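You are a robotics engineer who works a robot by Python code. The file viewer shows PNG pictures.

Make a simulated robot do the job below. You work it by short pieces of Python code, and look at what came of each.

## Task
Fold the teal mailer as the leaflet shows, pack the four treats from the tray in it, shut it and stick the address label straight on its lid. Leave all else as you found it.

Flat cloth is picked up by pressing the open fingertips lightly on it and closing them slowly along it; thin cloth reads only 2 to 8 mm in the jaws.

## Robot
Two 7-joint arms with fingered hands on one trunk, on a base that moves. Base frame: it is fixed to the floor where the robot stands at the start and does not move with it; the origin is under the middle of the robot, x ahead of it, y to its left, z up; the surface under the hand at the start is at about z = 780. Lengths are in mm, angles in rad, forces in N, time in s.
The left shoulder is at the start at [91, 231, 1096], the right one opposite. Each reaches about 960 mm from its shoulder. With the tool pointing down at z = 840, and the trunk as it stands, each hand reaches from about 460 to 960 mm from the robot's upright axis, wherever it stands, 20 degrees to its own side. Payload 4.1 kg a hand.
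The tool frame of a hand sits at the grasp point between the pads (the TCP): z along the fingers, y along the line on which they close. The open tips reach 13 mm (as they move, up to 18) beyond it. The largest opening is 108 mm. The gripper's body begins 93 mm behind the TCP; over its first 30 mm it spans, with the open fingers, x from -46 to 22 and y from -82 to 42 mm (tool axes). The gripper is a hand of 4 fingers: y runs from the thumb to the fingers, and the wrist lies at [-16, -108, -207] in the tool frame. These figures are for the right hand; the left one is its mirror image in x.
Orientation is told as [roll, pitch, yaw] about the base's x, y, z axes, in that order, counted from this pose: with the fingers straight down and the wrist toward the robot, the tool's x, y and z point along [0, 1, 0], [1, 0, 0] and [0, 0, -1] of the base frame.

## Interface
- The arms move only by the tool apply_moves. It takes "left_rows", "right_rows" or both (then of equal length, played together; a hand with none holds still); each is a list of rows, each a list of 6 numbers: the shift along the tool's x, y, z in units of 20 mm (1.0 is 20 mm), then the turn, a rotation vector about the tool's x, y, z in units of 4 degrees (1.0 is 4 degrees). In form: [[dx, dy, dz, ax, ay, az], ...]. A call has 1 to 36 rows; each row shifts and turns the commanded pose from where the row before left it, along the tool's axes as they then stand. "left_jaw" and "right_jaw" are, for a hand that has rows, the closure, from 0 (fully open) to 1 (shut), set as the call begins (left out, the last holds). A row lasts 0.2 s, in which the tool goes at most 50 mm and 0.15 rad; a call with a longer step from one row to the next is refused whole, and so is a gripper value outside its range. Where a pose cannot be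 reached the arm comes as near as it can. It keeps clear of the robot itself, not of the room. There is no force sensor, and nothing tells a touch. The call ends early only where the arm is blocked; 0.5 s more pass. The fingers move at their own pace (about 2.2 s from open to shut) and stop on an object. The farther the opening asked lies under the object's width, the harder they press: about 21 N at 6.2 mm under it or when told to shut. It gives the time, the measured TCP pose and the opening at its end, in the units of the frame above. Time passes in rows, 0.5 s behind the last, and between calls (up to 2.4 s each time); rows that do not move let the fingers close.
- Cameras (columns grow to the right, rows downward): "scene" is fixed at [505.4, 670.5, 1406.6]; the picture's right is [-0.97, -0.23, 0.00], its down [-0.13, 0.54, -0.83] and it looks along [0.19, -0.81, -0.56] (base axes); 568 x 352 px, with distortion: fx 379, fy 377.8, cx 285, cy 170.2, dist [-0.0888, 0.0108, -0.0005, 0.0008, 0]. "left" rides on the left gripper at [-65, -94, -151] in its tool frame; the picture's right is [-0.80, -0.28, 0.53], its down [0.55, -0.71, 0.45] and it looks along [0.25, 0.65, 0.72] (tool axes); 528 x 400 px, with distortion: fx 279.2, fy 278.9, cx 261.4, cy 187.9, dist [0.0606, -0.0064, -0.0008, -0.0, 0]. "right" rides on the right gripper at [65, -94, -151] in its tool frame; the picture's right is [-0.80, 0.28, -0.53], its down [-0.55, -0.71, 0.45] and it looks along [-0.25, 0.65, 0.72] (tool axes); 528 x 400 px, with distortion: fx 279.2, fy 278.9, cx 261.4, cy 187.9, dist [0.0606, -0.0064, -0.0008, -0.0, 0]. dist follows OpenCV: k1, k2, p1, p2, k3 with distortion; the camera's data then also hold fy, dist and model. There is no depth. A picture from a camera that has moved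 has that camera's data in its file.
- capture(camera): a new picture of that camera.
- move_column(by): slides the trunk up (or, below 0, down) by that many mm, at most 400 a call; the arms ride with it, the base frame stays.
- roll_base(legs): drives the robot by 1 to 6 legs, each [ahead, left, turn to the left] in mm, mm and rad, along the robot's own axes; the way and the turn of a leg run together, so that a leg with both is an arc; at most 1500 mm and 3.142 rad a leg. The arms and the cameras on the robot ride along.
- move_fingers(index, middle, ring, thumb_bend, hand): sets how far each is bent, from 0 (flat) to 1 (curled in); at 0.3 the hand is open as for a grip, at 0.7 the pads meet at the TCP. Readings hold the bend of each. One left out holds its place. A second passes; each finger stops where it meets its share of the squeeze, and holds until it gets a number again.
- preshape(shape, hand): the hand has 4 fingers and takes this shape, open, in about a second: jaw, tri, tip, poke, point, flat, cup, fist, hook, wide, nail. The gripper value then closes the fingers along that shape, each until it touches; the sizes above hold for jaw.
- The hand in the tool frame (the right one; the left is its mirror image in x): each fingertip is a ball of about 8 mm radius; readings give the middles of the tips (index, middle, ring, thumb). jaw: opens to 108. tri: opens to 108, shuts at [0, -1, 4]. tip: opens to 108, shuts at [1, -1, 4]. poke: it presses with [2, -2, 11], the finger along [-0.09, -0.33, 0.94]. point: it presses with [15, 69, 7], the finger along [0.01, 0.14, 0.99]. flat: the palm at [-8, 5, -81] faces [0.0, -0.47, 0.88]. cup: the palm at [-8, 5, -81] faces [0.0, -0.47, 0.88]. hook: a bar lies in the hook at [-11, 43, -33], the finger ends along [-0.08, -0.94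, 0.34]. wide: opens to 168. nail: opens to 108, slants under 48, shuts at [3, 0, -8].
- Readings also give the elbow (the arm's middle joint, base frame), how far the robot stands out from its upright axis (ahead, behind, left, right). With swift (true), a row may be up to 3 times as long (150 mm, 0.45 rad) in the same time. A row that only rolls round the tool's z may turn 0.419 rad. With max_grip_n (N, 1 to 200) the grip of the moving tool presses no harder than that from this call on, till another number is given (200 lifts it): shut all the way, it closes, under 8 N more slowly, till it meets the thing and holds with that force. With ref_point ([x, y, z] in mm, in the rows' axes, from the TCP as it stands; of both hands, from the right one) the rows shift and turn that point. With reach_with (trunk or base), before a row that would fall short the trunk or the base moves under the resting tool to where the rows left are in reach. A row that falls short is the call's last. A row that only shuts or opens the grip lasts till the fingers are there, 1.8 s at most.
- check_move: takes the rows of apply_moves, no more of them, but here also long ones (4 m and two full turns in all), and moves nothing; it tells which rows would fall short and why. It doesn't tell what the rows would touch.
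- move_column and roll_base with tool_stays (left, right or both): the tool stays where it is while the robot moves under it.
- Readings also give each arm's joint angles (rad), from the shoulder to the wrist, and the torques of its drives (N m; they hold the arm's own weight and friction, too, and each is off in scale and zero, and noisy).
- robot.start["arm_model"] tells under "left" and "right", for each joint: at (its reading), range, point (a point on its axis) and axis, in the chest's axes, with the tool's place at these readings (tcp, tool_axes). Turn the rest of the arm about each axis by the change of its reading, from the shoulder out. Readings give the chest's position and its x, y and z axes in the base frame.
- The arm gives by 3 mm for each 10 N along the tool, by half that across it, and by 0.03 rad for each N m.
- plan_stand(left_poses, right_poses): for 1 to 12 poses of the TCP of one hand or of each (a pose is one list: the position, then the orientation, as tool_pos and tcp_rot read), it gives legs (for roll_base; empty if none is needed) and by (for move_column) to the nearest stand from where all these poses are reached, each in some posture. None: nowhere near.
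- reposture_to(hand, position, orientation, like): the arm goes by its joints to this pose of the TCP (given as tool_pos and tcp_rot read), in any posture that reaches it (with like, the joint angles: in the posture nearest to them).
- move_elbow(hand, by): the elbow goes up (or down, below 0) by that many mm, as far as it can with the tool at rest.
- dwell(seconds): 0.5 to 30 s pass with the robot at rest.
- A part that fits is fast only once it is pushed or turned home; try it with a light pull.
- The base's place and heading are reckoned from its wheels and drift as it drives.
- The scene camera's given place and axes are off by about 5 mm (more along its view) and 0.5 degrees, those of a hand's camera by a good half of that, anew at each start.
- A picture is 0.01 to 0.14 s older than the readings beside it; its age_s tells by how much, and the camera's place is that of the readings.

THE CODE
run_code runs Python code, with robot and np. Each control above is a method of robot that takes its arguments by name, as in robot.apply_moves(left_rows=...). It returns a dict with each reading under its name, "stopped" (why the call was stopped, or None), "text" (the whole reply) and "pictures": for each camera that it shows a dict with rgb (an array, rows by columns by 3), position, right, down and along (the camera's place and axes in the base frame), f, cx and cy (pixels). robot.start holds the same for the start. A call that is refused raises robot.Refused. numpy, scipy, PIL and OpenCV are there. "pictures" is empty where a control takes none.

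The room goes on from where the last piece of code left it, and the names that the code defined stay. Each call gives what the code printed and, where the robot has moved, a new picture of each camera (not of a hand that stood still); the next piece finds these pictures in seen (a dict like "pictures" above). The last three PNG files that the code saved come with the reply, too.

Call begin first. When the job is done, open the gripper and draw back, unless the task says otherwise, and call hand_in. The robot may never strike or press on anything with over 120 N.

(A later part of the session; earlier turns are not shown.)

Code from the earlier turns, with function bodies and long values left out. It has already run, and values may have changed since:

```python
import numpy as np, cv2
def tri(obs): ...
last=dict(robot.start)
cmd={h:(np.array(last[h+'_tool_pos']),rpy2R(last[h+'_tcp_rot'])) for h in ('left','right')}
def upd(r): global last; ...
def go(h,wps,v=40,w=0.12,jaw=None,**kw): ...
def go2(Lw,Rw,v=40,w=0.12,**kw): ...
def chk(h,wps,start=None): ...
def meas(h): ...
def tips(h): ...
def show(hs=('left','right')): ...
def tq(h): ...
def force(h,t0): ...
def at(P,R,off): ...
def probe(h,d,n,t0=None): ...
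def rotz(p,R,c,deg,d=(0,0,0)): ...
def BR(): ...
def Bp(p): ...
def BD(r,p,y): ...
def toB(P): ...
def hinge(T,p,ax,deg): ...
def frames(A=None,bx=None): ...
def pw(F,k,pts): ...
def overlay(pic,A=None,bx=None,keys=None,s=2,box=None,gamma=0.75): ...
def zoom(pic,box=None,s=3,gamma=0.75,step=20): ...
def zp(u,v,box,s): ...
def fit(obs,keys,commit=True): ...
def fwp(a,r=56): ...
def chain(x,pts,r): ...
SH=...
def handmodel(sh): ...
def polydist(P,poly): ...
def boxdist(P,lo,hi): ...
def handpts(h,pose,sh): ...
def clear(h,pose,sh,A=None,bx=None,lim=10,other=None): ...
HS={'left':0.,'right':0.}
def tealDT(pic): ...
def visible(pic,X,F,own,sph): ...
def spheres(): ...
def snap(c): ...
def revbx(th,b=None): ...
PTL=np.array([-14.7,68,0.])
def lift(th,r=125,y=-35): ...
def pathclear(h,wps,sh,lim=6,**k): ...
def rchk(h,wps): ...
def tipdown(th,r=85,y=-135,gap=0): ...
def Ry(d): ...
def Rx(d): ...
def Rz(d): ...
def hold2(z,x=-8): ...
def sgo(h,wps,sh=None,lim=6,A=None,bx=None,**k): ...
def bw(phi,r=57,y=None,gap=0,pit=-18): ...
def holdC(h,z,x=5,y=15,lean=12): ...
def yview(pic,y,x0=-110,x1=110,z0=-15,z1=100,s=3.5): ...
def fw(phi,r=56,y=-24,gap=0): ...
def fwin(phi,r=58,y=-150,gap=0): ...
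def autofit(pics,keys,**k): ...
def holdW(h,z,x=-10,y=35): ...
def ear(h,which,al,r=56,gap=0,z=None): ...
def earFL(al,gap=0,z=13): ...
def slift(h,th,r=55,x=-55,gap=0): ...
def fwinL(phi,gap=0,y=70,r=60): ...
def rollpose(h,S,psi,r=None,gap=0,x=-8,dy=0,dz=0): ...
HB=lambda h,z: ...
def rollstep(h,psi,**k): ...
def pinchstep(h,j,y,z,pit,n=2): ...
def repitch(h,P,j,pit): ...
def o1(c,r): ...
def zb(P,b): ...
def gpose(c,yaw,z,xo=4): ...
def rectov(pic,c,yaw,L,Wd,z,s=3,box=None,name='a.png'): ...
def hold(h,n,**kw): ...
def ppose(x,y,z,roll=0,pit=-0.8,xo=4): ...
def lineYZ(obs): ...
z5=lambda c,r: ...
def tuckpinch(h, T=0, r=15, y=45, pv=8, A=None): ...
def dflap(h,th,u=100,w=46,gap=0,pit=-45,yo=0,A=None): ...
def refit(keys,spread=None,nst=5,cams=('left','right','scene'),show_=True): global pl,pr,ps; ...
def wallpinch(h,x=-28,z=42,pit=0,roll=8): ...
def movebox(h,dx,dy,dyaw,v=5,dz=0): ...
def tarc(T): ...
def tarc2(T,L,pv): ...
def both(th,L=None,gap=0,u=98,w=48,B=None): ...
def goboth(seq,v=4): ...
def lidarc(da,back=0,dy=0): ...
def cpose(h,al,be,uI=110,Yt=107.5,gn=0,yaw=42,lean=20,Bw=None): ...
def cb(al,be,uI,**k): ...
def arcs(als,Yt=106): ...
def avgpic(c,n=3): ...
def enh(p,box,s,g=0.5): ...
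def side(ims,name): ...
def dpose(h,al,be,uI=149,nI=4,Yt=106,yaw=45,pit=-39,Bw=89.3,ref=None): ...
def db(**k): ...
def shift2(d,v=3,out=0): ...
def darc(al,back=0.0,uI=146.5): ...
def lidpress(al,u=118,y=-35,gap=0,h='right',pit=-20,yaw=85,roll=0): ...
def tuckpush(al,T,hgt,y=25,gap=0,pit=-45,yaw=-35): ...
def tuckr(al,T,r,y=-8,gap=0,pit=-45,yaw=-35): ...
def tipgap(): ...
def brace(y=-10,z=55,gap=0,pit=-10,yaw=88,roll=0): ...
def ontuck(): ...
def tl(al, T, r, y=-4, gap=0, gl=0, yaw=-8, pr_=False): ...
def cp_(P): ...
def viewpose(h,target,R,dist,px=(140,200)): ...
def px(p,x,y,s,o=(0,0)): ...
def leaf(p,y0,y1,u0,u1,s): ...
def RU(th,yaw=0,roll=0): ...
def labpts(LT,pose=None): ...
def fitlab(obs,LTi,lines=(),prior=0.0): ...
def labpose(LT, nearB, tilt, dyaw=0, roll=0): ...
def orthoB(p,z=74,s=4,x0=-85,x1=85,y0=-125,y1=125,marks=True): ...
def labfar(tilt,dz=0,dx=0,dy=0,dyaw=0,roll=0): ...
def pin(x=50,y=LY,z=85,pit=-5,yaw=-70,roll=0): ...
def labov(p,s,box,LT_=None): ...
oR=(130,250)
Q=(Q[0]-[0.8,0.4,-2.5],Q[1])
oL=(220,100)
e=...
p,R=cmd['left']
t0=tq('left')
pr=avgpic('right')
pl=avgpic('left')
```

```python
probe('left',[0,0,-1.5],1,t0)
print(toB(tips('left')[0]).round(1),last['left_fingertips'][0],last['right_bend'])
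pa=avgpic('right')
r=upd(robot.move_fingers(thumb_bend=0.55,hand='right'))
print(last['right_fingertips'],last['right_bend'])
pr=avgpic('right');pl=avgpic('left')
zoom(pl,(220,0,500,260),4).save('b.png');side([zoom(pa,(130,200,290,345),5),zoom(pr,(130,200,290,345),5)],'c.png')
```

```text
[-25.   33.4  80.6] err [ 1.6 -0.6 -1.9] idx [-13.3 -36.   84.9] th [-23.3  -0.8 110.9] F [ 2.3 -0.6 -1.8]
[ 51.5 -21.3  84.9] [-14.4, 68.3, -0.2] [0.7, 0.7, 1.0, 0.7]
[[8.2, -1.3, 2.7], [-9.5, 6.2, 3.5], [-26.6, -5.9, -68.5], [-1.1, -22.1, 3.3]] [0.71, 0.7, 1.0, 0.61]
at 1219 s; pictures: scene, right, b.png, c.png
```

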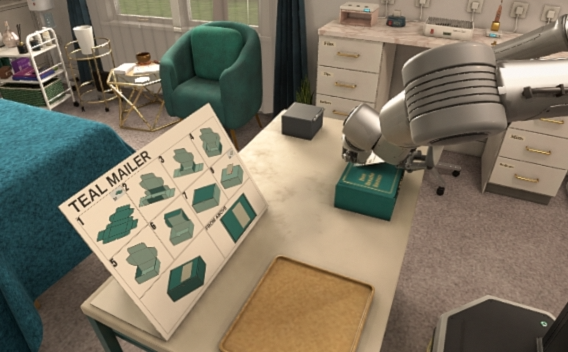

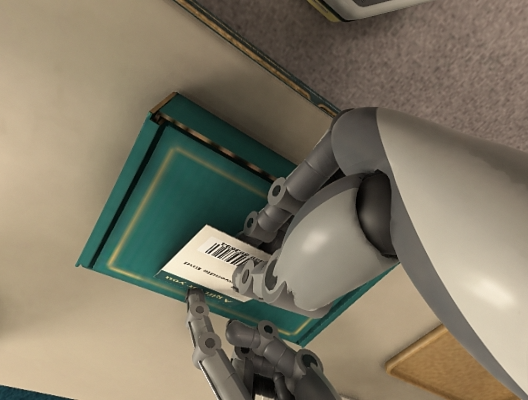

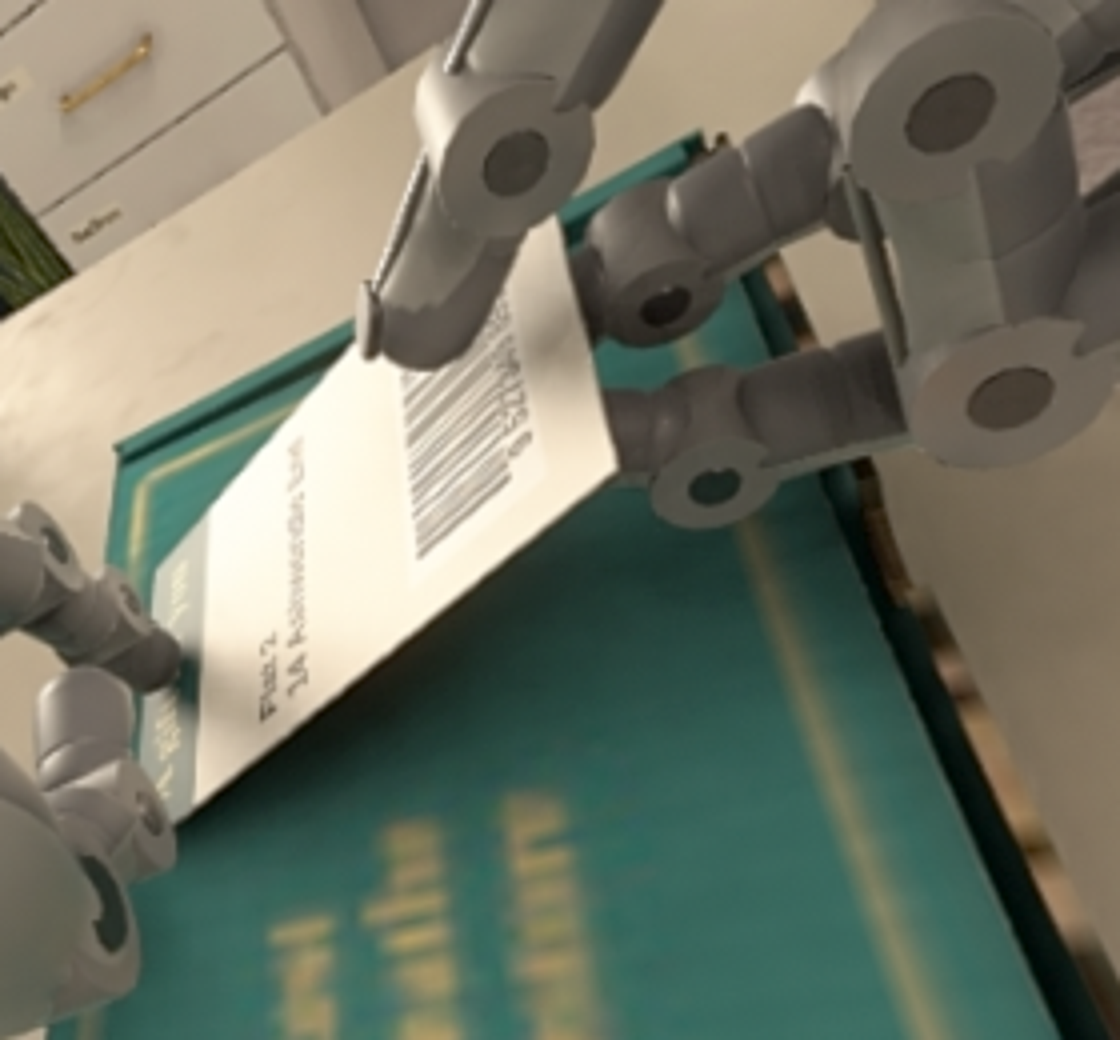

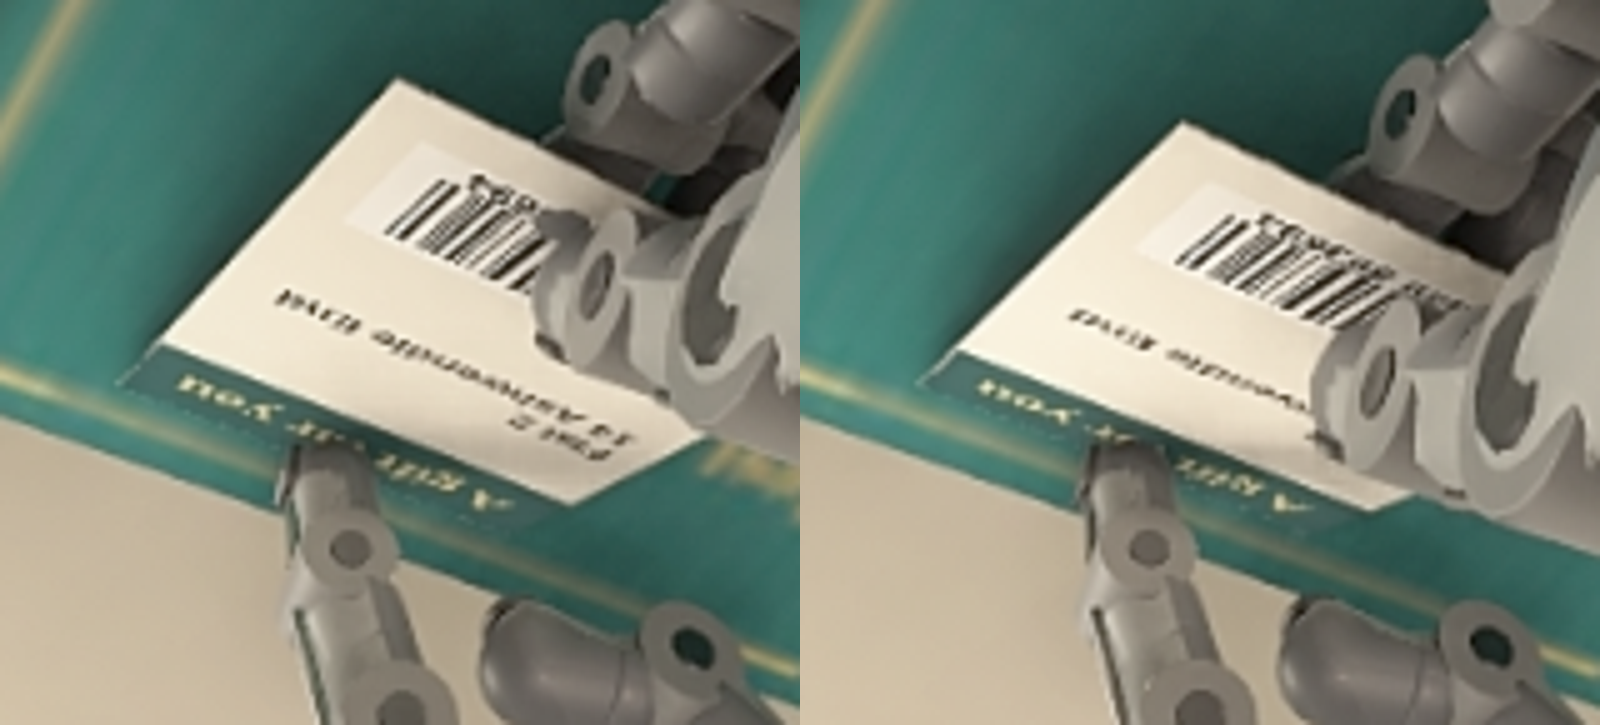

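```python
r=upd(robot.move_fingers(thumb_bend=0.35,index=0.675,hand='right'))
print(last['right_fingertips'],last['right_bend']);print(toB(tips('right')).round(1))
Rc=cmd['right'][1];ER=meas('right')[0]-cmd['right'][0];print(ER)
ft=np.array(last['right_fingertips']);off=(ft[0]+ft[1])/2
Cn=toB(meas('right')[0]+meas('right')[1]@off);print(Cn)
SH['triopen']={'i':SH['shut']['i'],'m':SH['shut']['m'],'t':SH['open']['t']}
def under(x,z,dt):
    return at(Bp([x,Cn[1],z])-[1.3,-0.8,0],BR()@Ry(dt)@BR().T@Rc,off)
seqR=[under(-37,101,7),under(-39,95,14),under(-41.5,88,22),under(-70,88,22)]
for s in seqR: print(clear('right',s,'triopen',lim=12,other=(cmd['left'],'point')))
print(chk('right',seqR))
pr=avgpic('right');pl=avgpic('left')
zoom(pl,(220,0,500,260),4).save('b.png');zoom(pr,(130,200,290,345),5).save('c.png')
```

```text
[[7.5, 1.3, 4.2], [-9.5, 6.2, 3.5], [-26.6, -5.9, -68.5], [-5.0, -48.7, 3.0]] [0.7, 0.7, 1.0, 0.43]
[[-36.9 -26.1 106.4]
 [-38.6  -8.6 103.8]
 [-97.2   8.4 147.3]
 [-15.8 -19.  152.8]]
[ 1.30160801 -1.22682784  0.0702887 ]
[-37.77622179 -17.3541881  105.05704574]
middle/Lid:6 middle/T:6 middle/F:7 ring/F:9 ring/Lid:10 ring/T:10 index/Lid:12
middle/Lid:4 middle/T:4 middle/F:6 index/Lid:8 ring/F:8 ring/Lid:8 ring/T:8 index/T:10 index/F:11
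index/Lid:1 middle/Lid:1 middle/T:1 middle/F:3 index/T:5 ring/Lid:5 ring/T:5 ring/F:6 index/F:7
index/F:2 middle/F:3 index/Lid:4 index/T:4 middle/Lid:4 middle/T:4 ring/F:7 ring/Lid:8 ring/T:8
every row is in reach
right fingertips at the last pose, as now bent (base frame): [[390.0, -215.0, 869.0], [392.0, -196.0, 867.0], [356.0, -173.0, 930.0], [428.0, -214.0, 904.0]]
at 1221 s; pictures: scene, right, left, b.png, c.png
```

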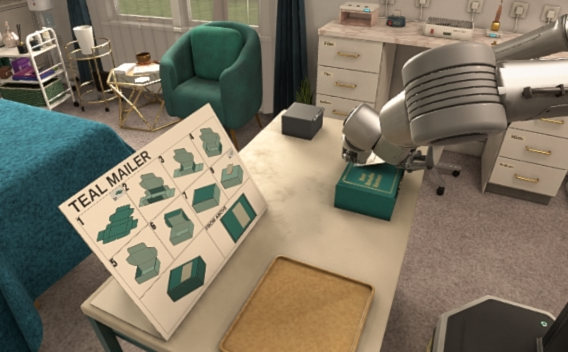

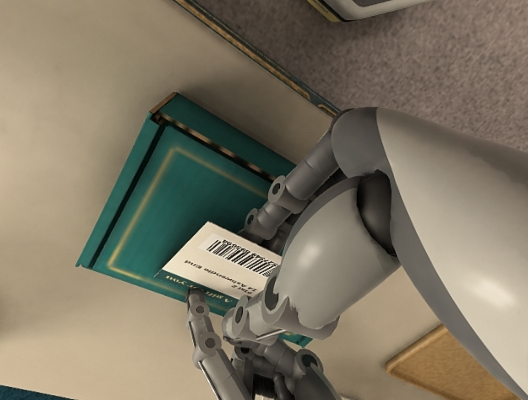

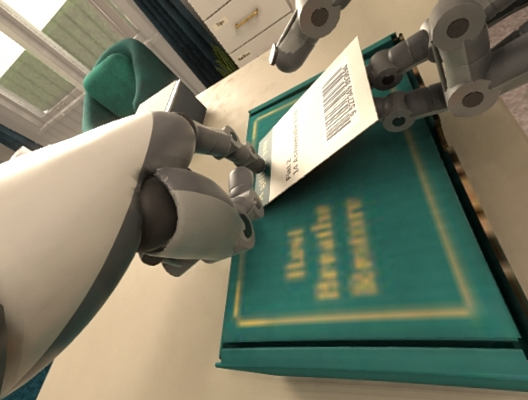

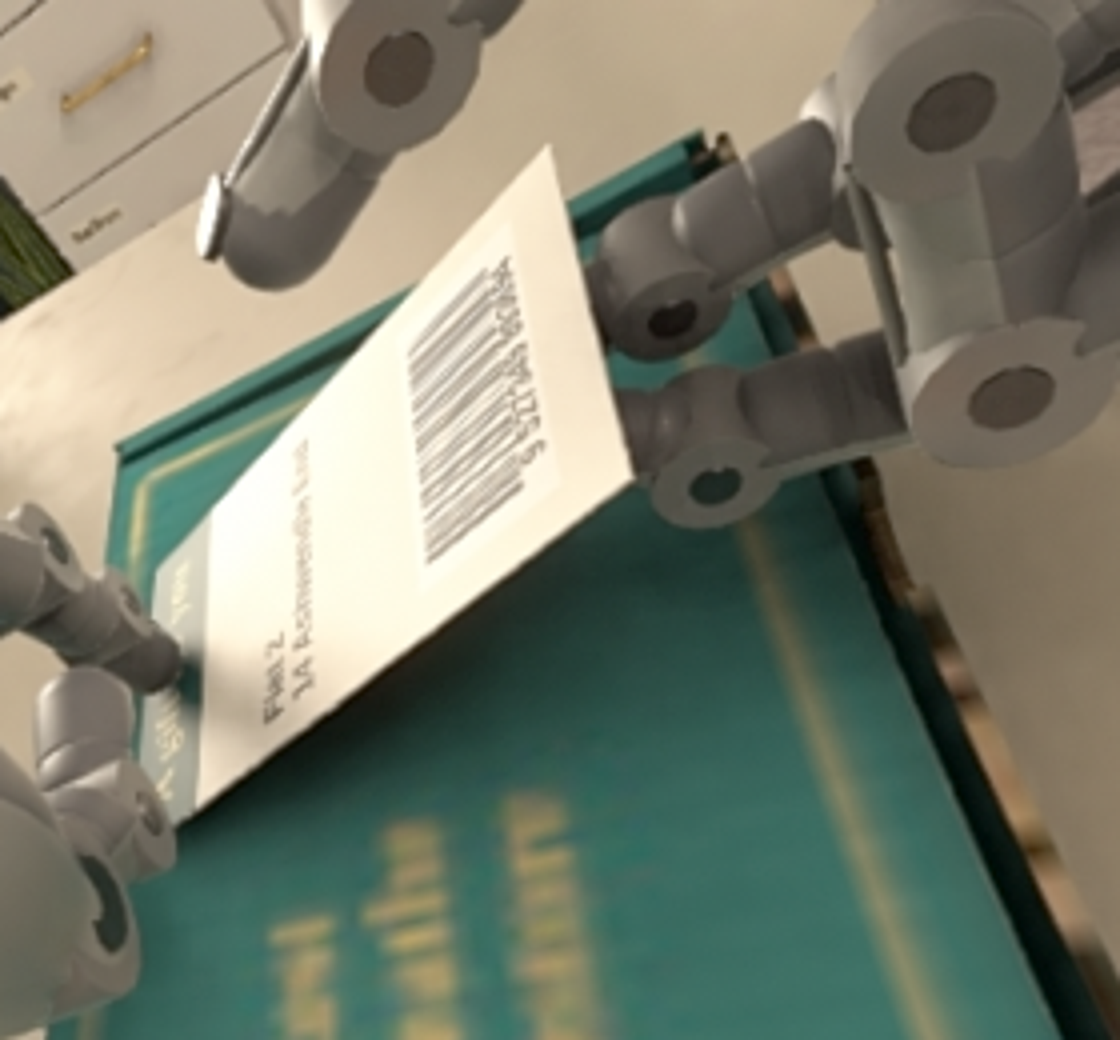

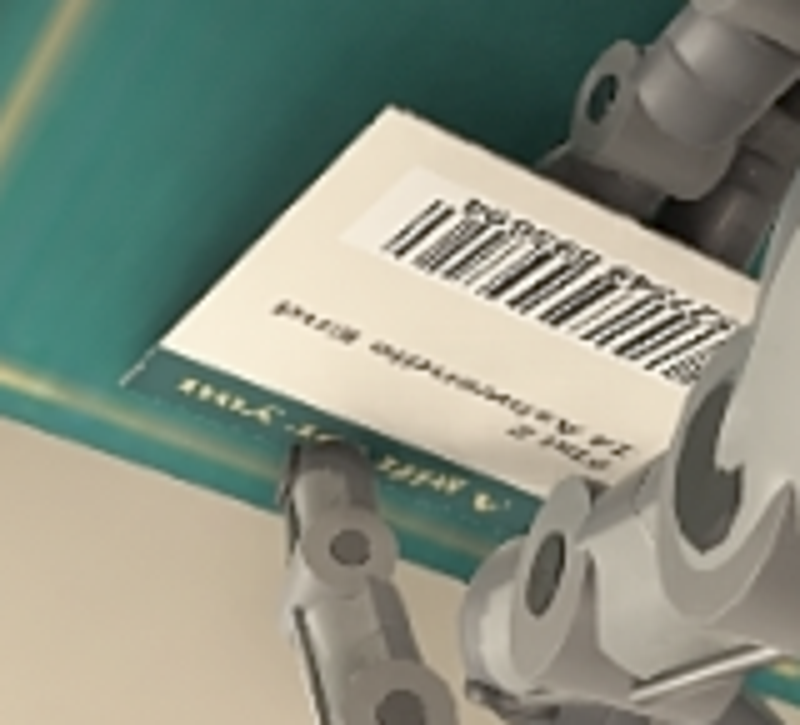

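```python
seqR=[under(-38,100.5,7),under(-39.7,95.5,14),under(-41.5,89.5,22)]
pL,RL_=cmd['left']
seqL=[(pL+[0,0,-d],RL_) for d in (0.7,1.5,2.3)]
go2(seqL,seqR,v=2,w=0.03)
show();print(toB(tips('right')).round(1),toB(tips('left')[0]).round(1),force('left',t0).round(1))
pr=avgpic('right');pl=avgpic('left')
zoom(pl,(220,20,500,280),4).save('b.png');side([orthoB(pr,z=73.5,s=3),orthoB(pl,z=73.5,s=3)],'a.png')
```

```text
left pos [-23.   33.3  77.2] rpy [  0.3  -5.2 -69.8] err [ 2.1 -0.1 -1.1] [-0.  -0.4  0. ] w 103.9 elb [-198.  408.  459.] q [ 1.37  0.82 -1.92  1.82  0.78 -0.2   0.65]
right pos [-106.6  -34.6   94.6] rpy [ -4.7  42.1 171.7] err [ 0.9 -1.7 -0.2] [-0.   0.1 -0.1] w 49.6 elb [-236. -361.  290.] q [ 0.93  0.53 -1.24  2.12  0.95 -1.66 -1.41]
t 1224.2 stopped None
[[-40.7 -27.   90.2]
 [-43.2  -9.5  88.4]
 [-81.2   7.4 150.8]
 [  4.7 -19.1 134.3]] [ 50.9 -19.8  82.7] [1.9 0.1 0.2]
at 1224 s; pictures: scene, right, b.png, a.png
```

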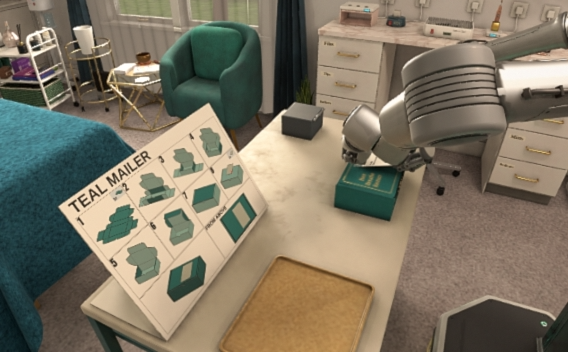

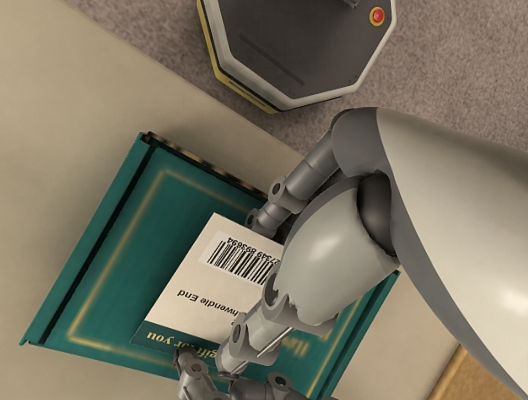

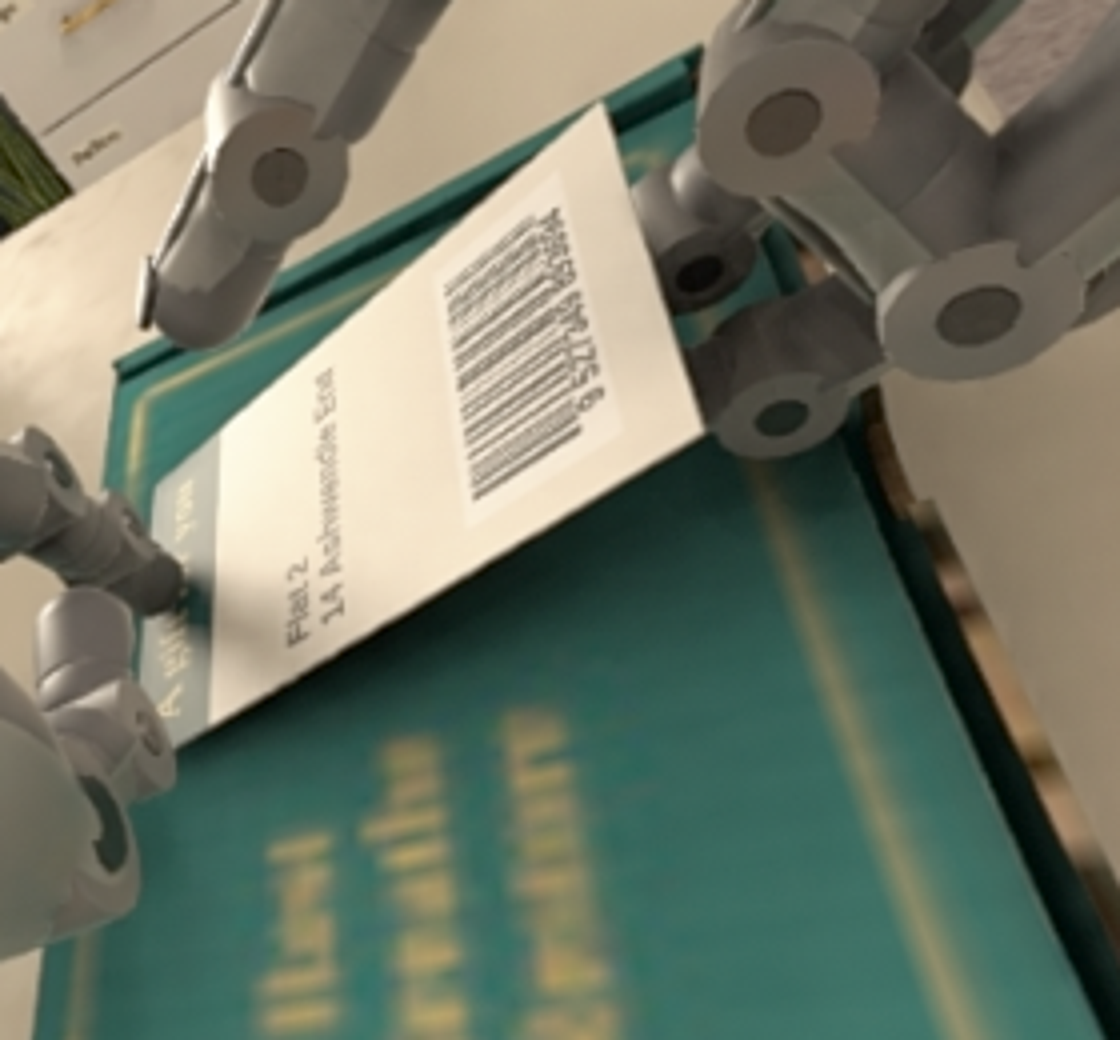

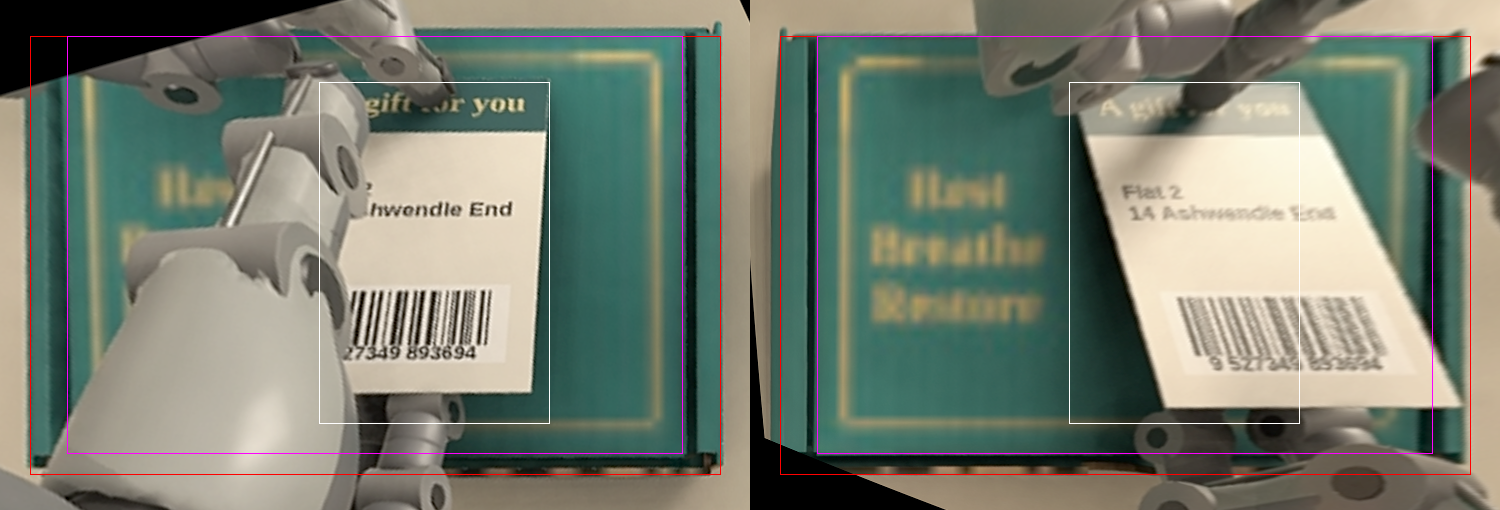

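```python
pL,RL_=cmd['left']
seqR=[under(-52,89,22),under(-60,89,23),under(-72,90,24)]
seqL=[(pL+[0,0,-d],RL_) for d in (0.3,1.0,2.0)]
go2(seqL,seqR,v=1.5,w=0.03)
print(toB(tips('right')).round(1),toB(tips('left')[0]).round(1),force('left',t0).round(1))
pr=avgpic('right');pl=avgpic('left')
zoom(pl,(220,20,500,280),4).save('b.png');side([orthoB(pr,z=73.5,s=3),orthoB(pl,z=73.5,s=3)],'a.png')
```

```text
[[ -72.   -24.6   91.6]
 [ -74.5   -7.1   90. ]
 [-110.4    9.6  153.7]
 [ -24.3  -16.4  135.9]] [ 52.2 -20.2  81.5] [0.5 1.9 0.1]
at 1229 s; pictures: scene, right, b.png, a.png
```

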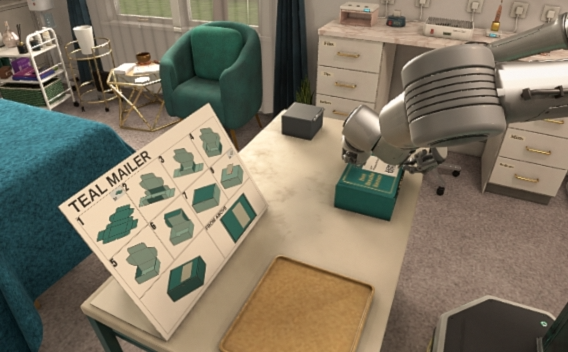

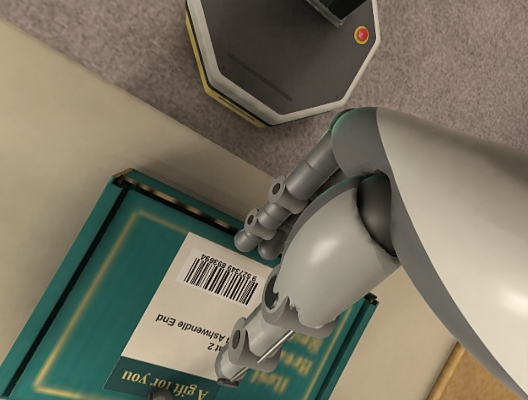

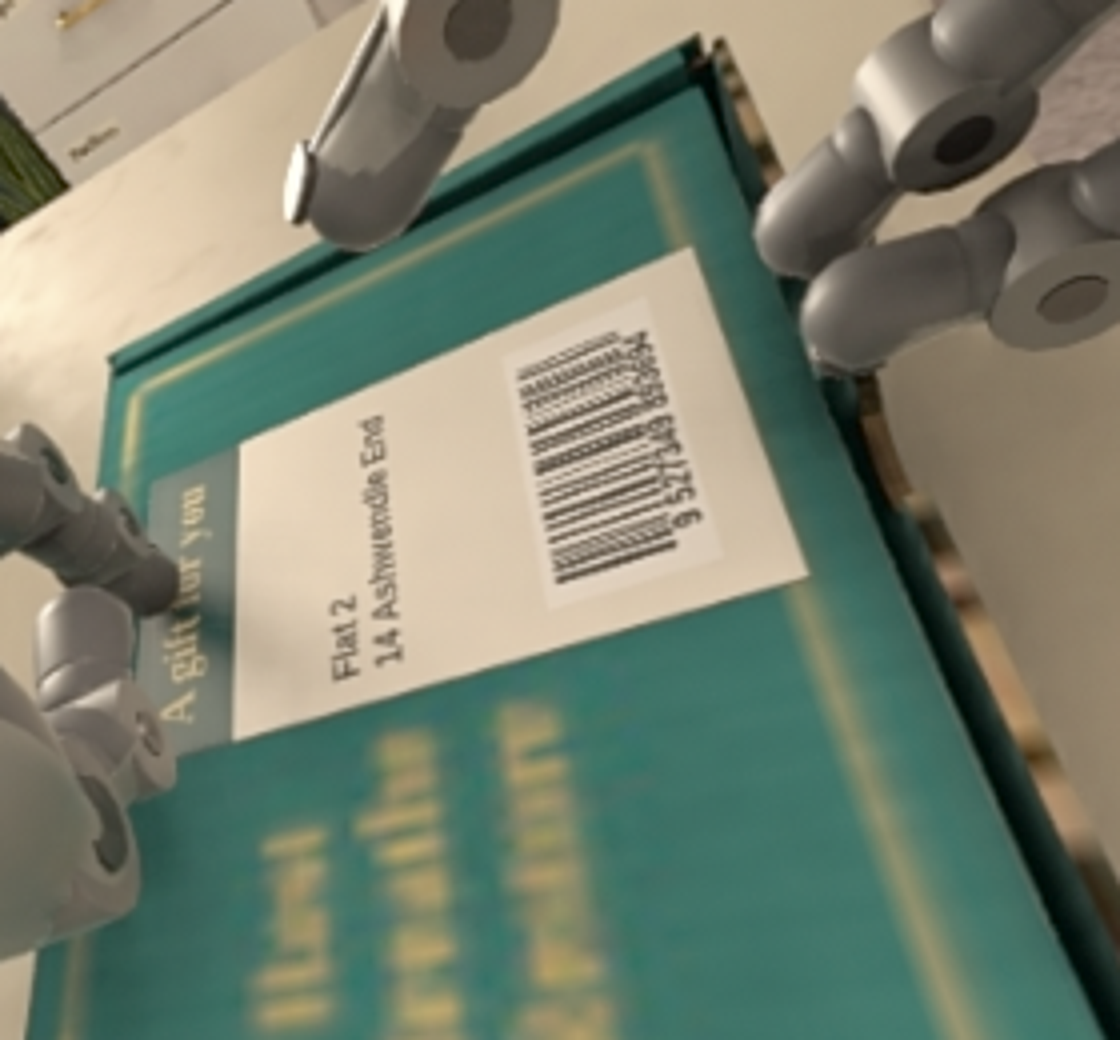

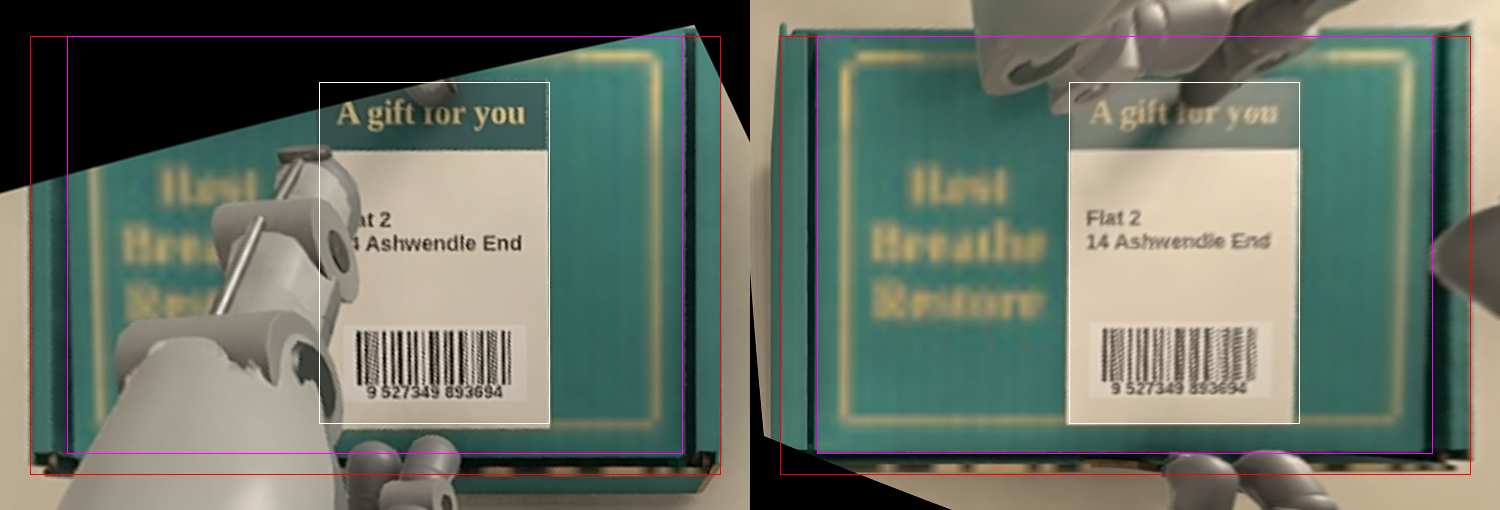

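```python
HS['right']='triopen'
p,R=cmd['right']
sgo('right',[(p+[-15,0,10],R),(np.array([-175,-110,120.]),RU(22,12))],v=15,w=0.06)
t0=tq('left')
probe('left',[0,0,-1.2],3,t0)
upd(robot.dwell(seconds=1))
print(last['left_fingertips'][0],force('left',t0).round(1))
pr=avgpic('right');pl=avgpic('left')
zoom(pl,(220,20,500,280),4).save('b.png');zoom(pr,None,2).save('a.png')
```

```text
right steps 10 []
every row is in reach
[-25.   33.4  75.1] err [ 2.9 -1.3 -1. ] idx [-13.8 -36.1  80.2] th [-22.   -1.5 106.3] F [-1.4  2.3  2.9]
[-25.   33.4  73.9] err [ 2.1 -0.1 -0.9] idx [-13.3 -35.8  80.4] th [-22.9  -0.2 105.3] F [-0.9  1.9  3.7]
[-25.   33.4  72.7] err [ 2.8 -1.8  0. ] idx [-13.2 -37.   79. ] th [-22.3  -1.8 105. ] F [-1.9  3.6  6.8]
[-15.1, 67.8, 0.0] [-1.2  2.7  4.1]
at 1236 s; pictures: scene, right, b.png, a.png
```

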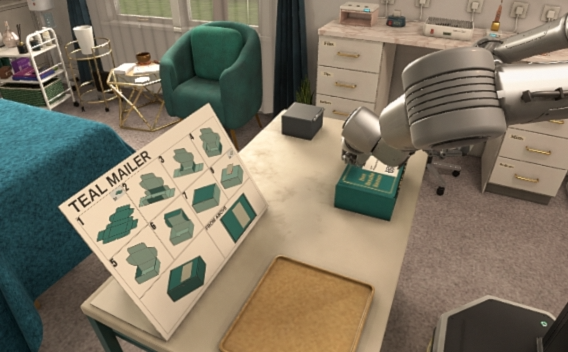

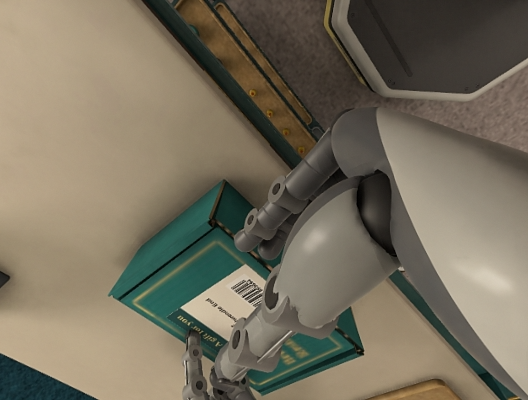

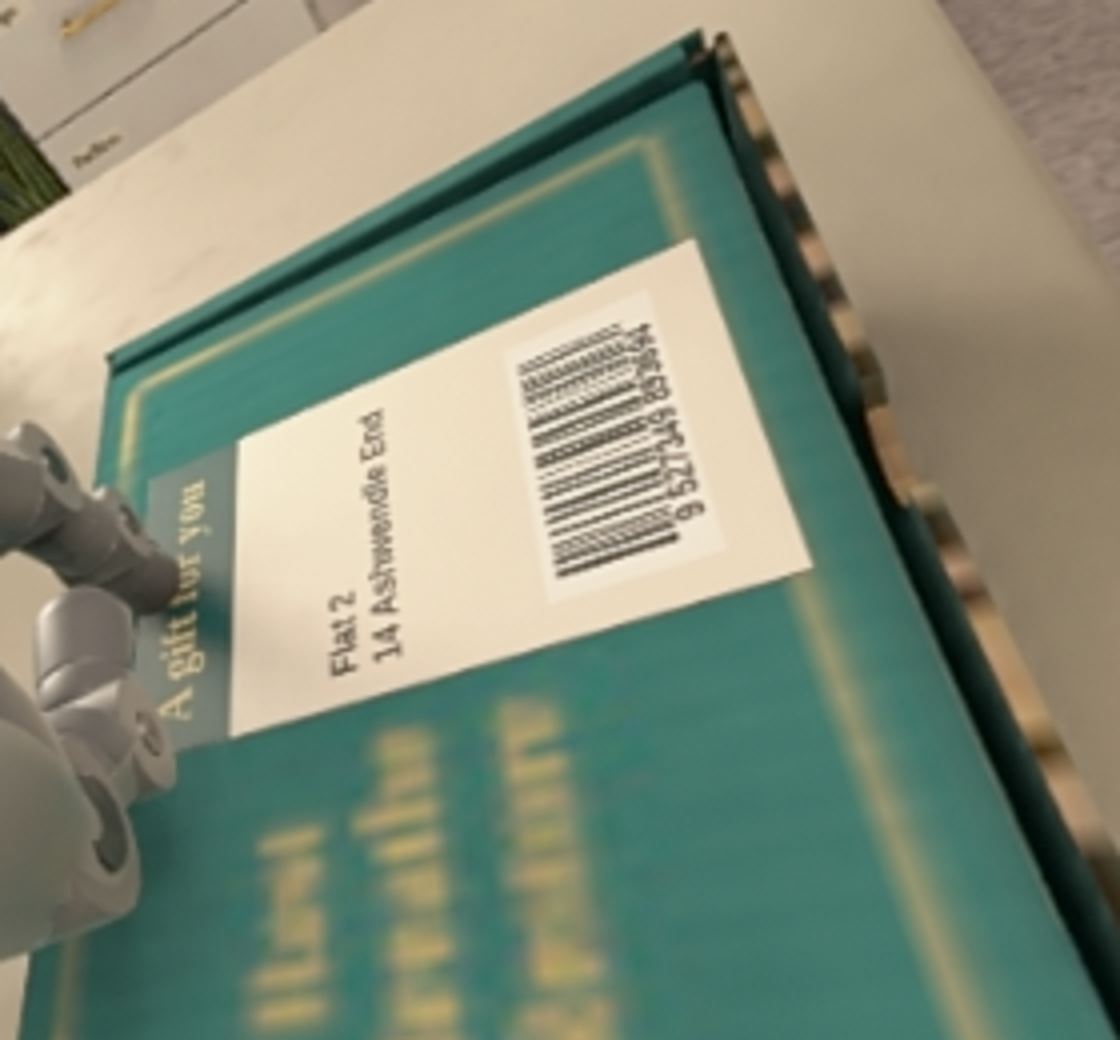

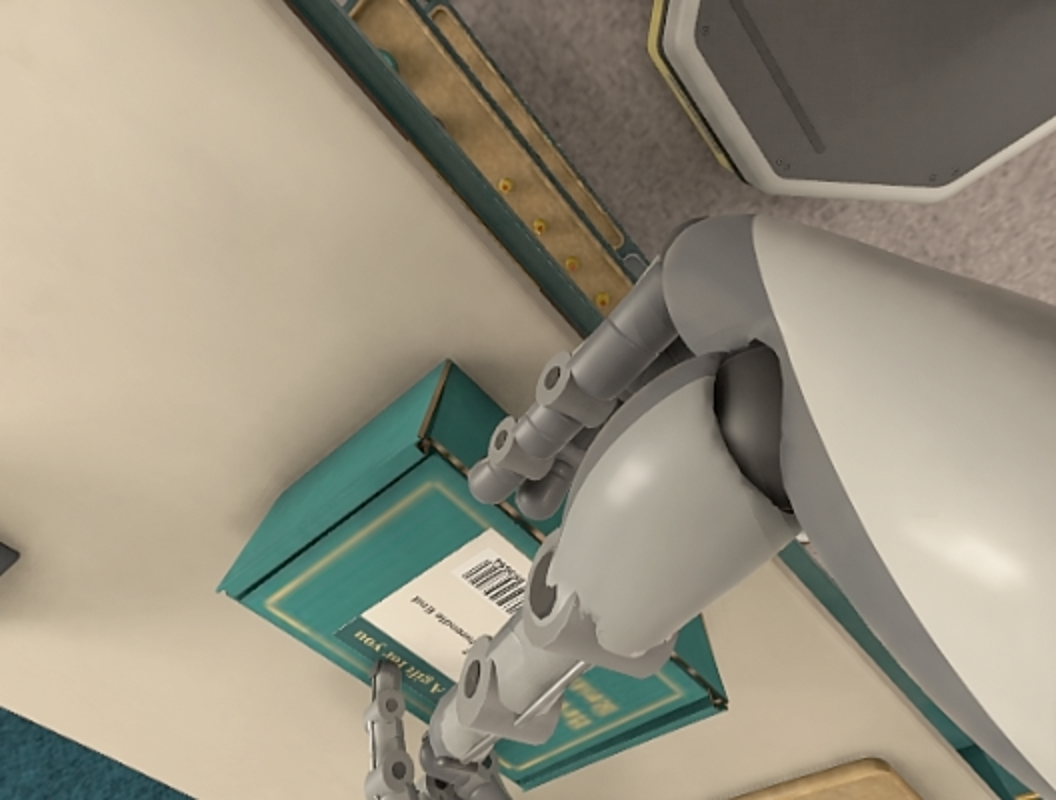

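```python
def pinc(x,y,z): 
    Q=pin(x=x,y=y,z=z,yaw=-70);return (Q[0]-[2.0,-0.3,-2.5],Q[1])
def presspt(x,y,over=4.0):
    zc=81.3-(72-x)/138*5
    cur=toB(cmd['left'][0]+cmd['left'][1]@PTL+[2.0,-0.3,-2.5])
    go('left',[pinc(cur[0],cur[1],max(cur[2],90)),pinc(x,y,90),pinc(x,y,84)],v=8)
    t0=tq('left')
    go('left',[pinc(x,y,zc-over)]+[pinc(x,y,zc-over)]*3,v=2)
    print((x,y),'tip',toB(tips('left')[0]).round(1),'err',(meas('left')[0]-cmd['left'][0]).round(1),'F',force('left',t0).round(1))
print(clear('left',pinc(-45,-48,75),'point',lim=20,other=(cmd['right'],'triopen')))
for x in (25,0): presspt(x,-20)
pl=avgpic('left');zoom(pl,(180,20,500,300),3.5).save('b.png')
```

```text
index/Lid:-5 index/T:12 index/F:16 thumb/Lid:18 thumb/T:18 thumb/F:19
(25, -20) tip [ 26.2 -21.1  79.2] err [ 2.5 -0.2 -1.1] F [-1.1  0.   2.2]
(0, -20) tip [ -2.  -19.3  76.9] err [ 1.1 -0.3 -1.7] F [ 0.6 -0.   4.1]
at 1243 s; pictures: scene, left, b.png
```

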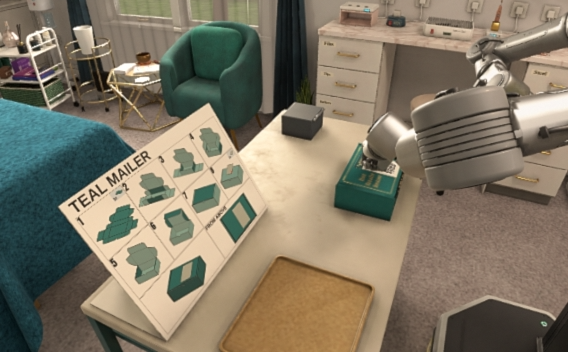

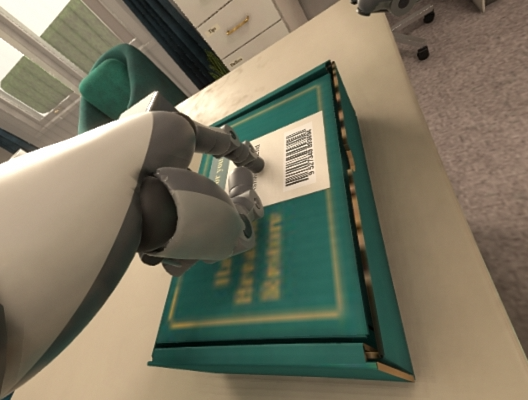

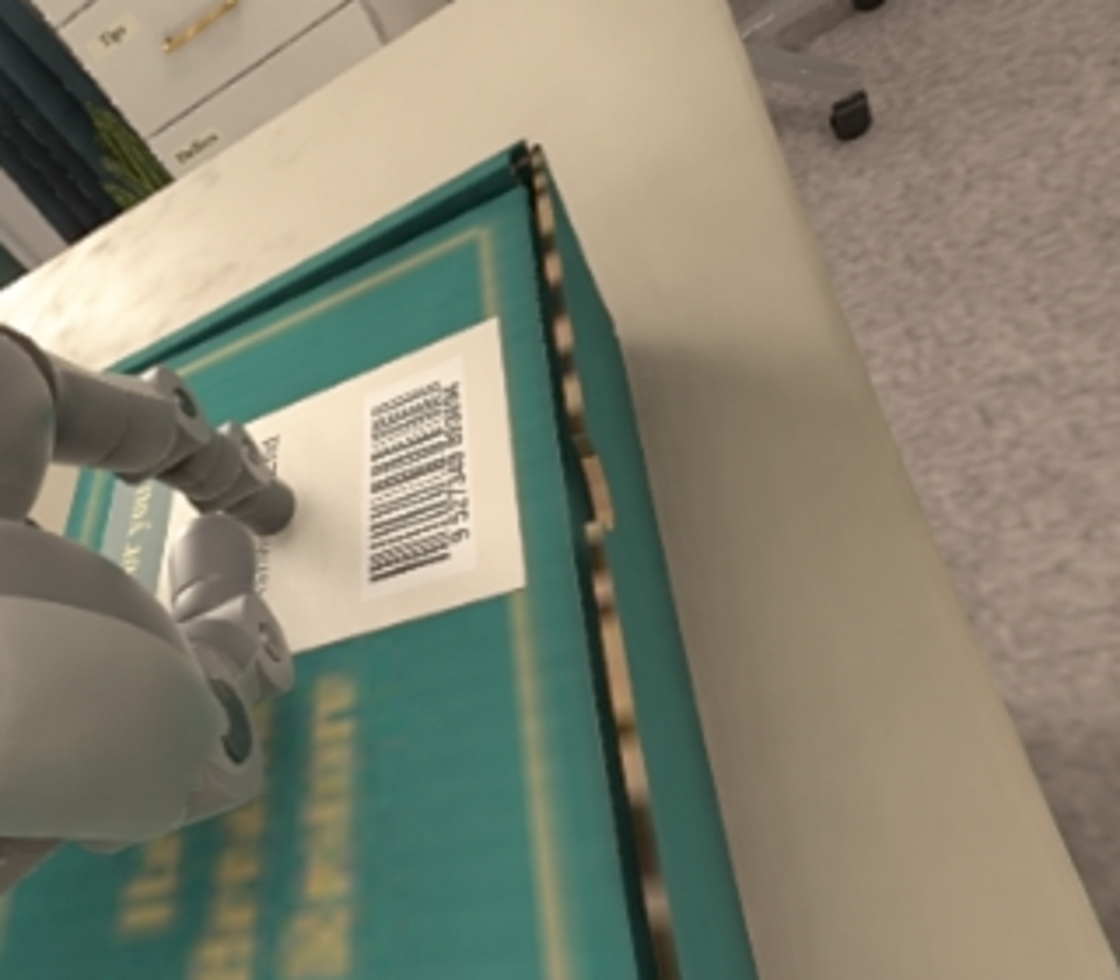

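```python
t0=tq('left');probe('left',[0,0,-1.2],3,t0)
upd(robot.dwell(seconds=0.7));print(force('left',t0).round(1),last['left_fingertips'][0])
pl=avgpic('left');zoom(pl,(180,20,500,300),3.5).save('b.png');pr=avgpic('right');zoom(pr,(90,160,380,400),4).save('a.png')
```

```text
[-76.3  34.1  70.1] err [ 1.2  0.  -0.7] idx [-66.5 -33.7  77. ] th [-75.1   0.9 102. ] F [ 0.9 -1.5  0.4]
[-76.3  34.1  68.9] err [ 1.3 -0.6  0.7] idx [-65.1 -35.3  77.6] th [-75.    0.4 102.2] F [-1.2  2.4  5.9]
[-76.3  34.1  67.7] err [ 1.3 -0.4  1.5] idx [-65.2 -35.1  77.6] th [-75.    0.8 102. ] F [-1.2  2.8  7.5]
[0.5 0.3 7.4] [-15.2, 67.3, -1.5]
at 1245 s; pictures: scene, b.png, a.png
```

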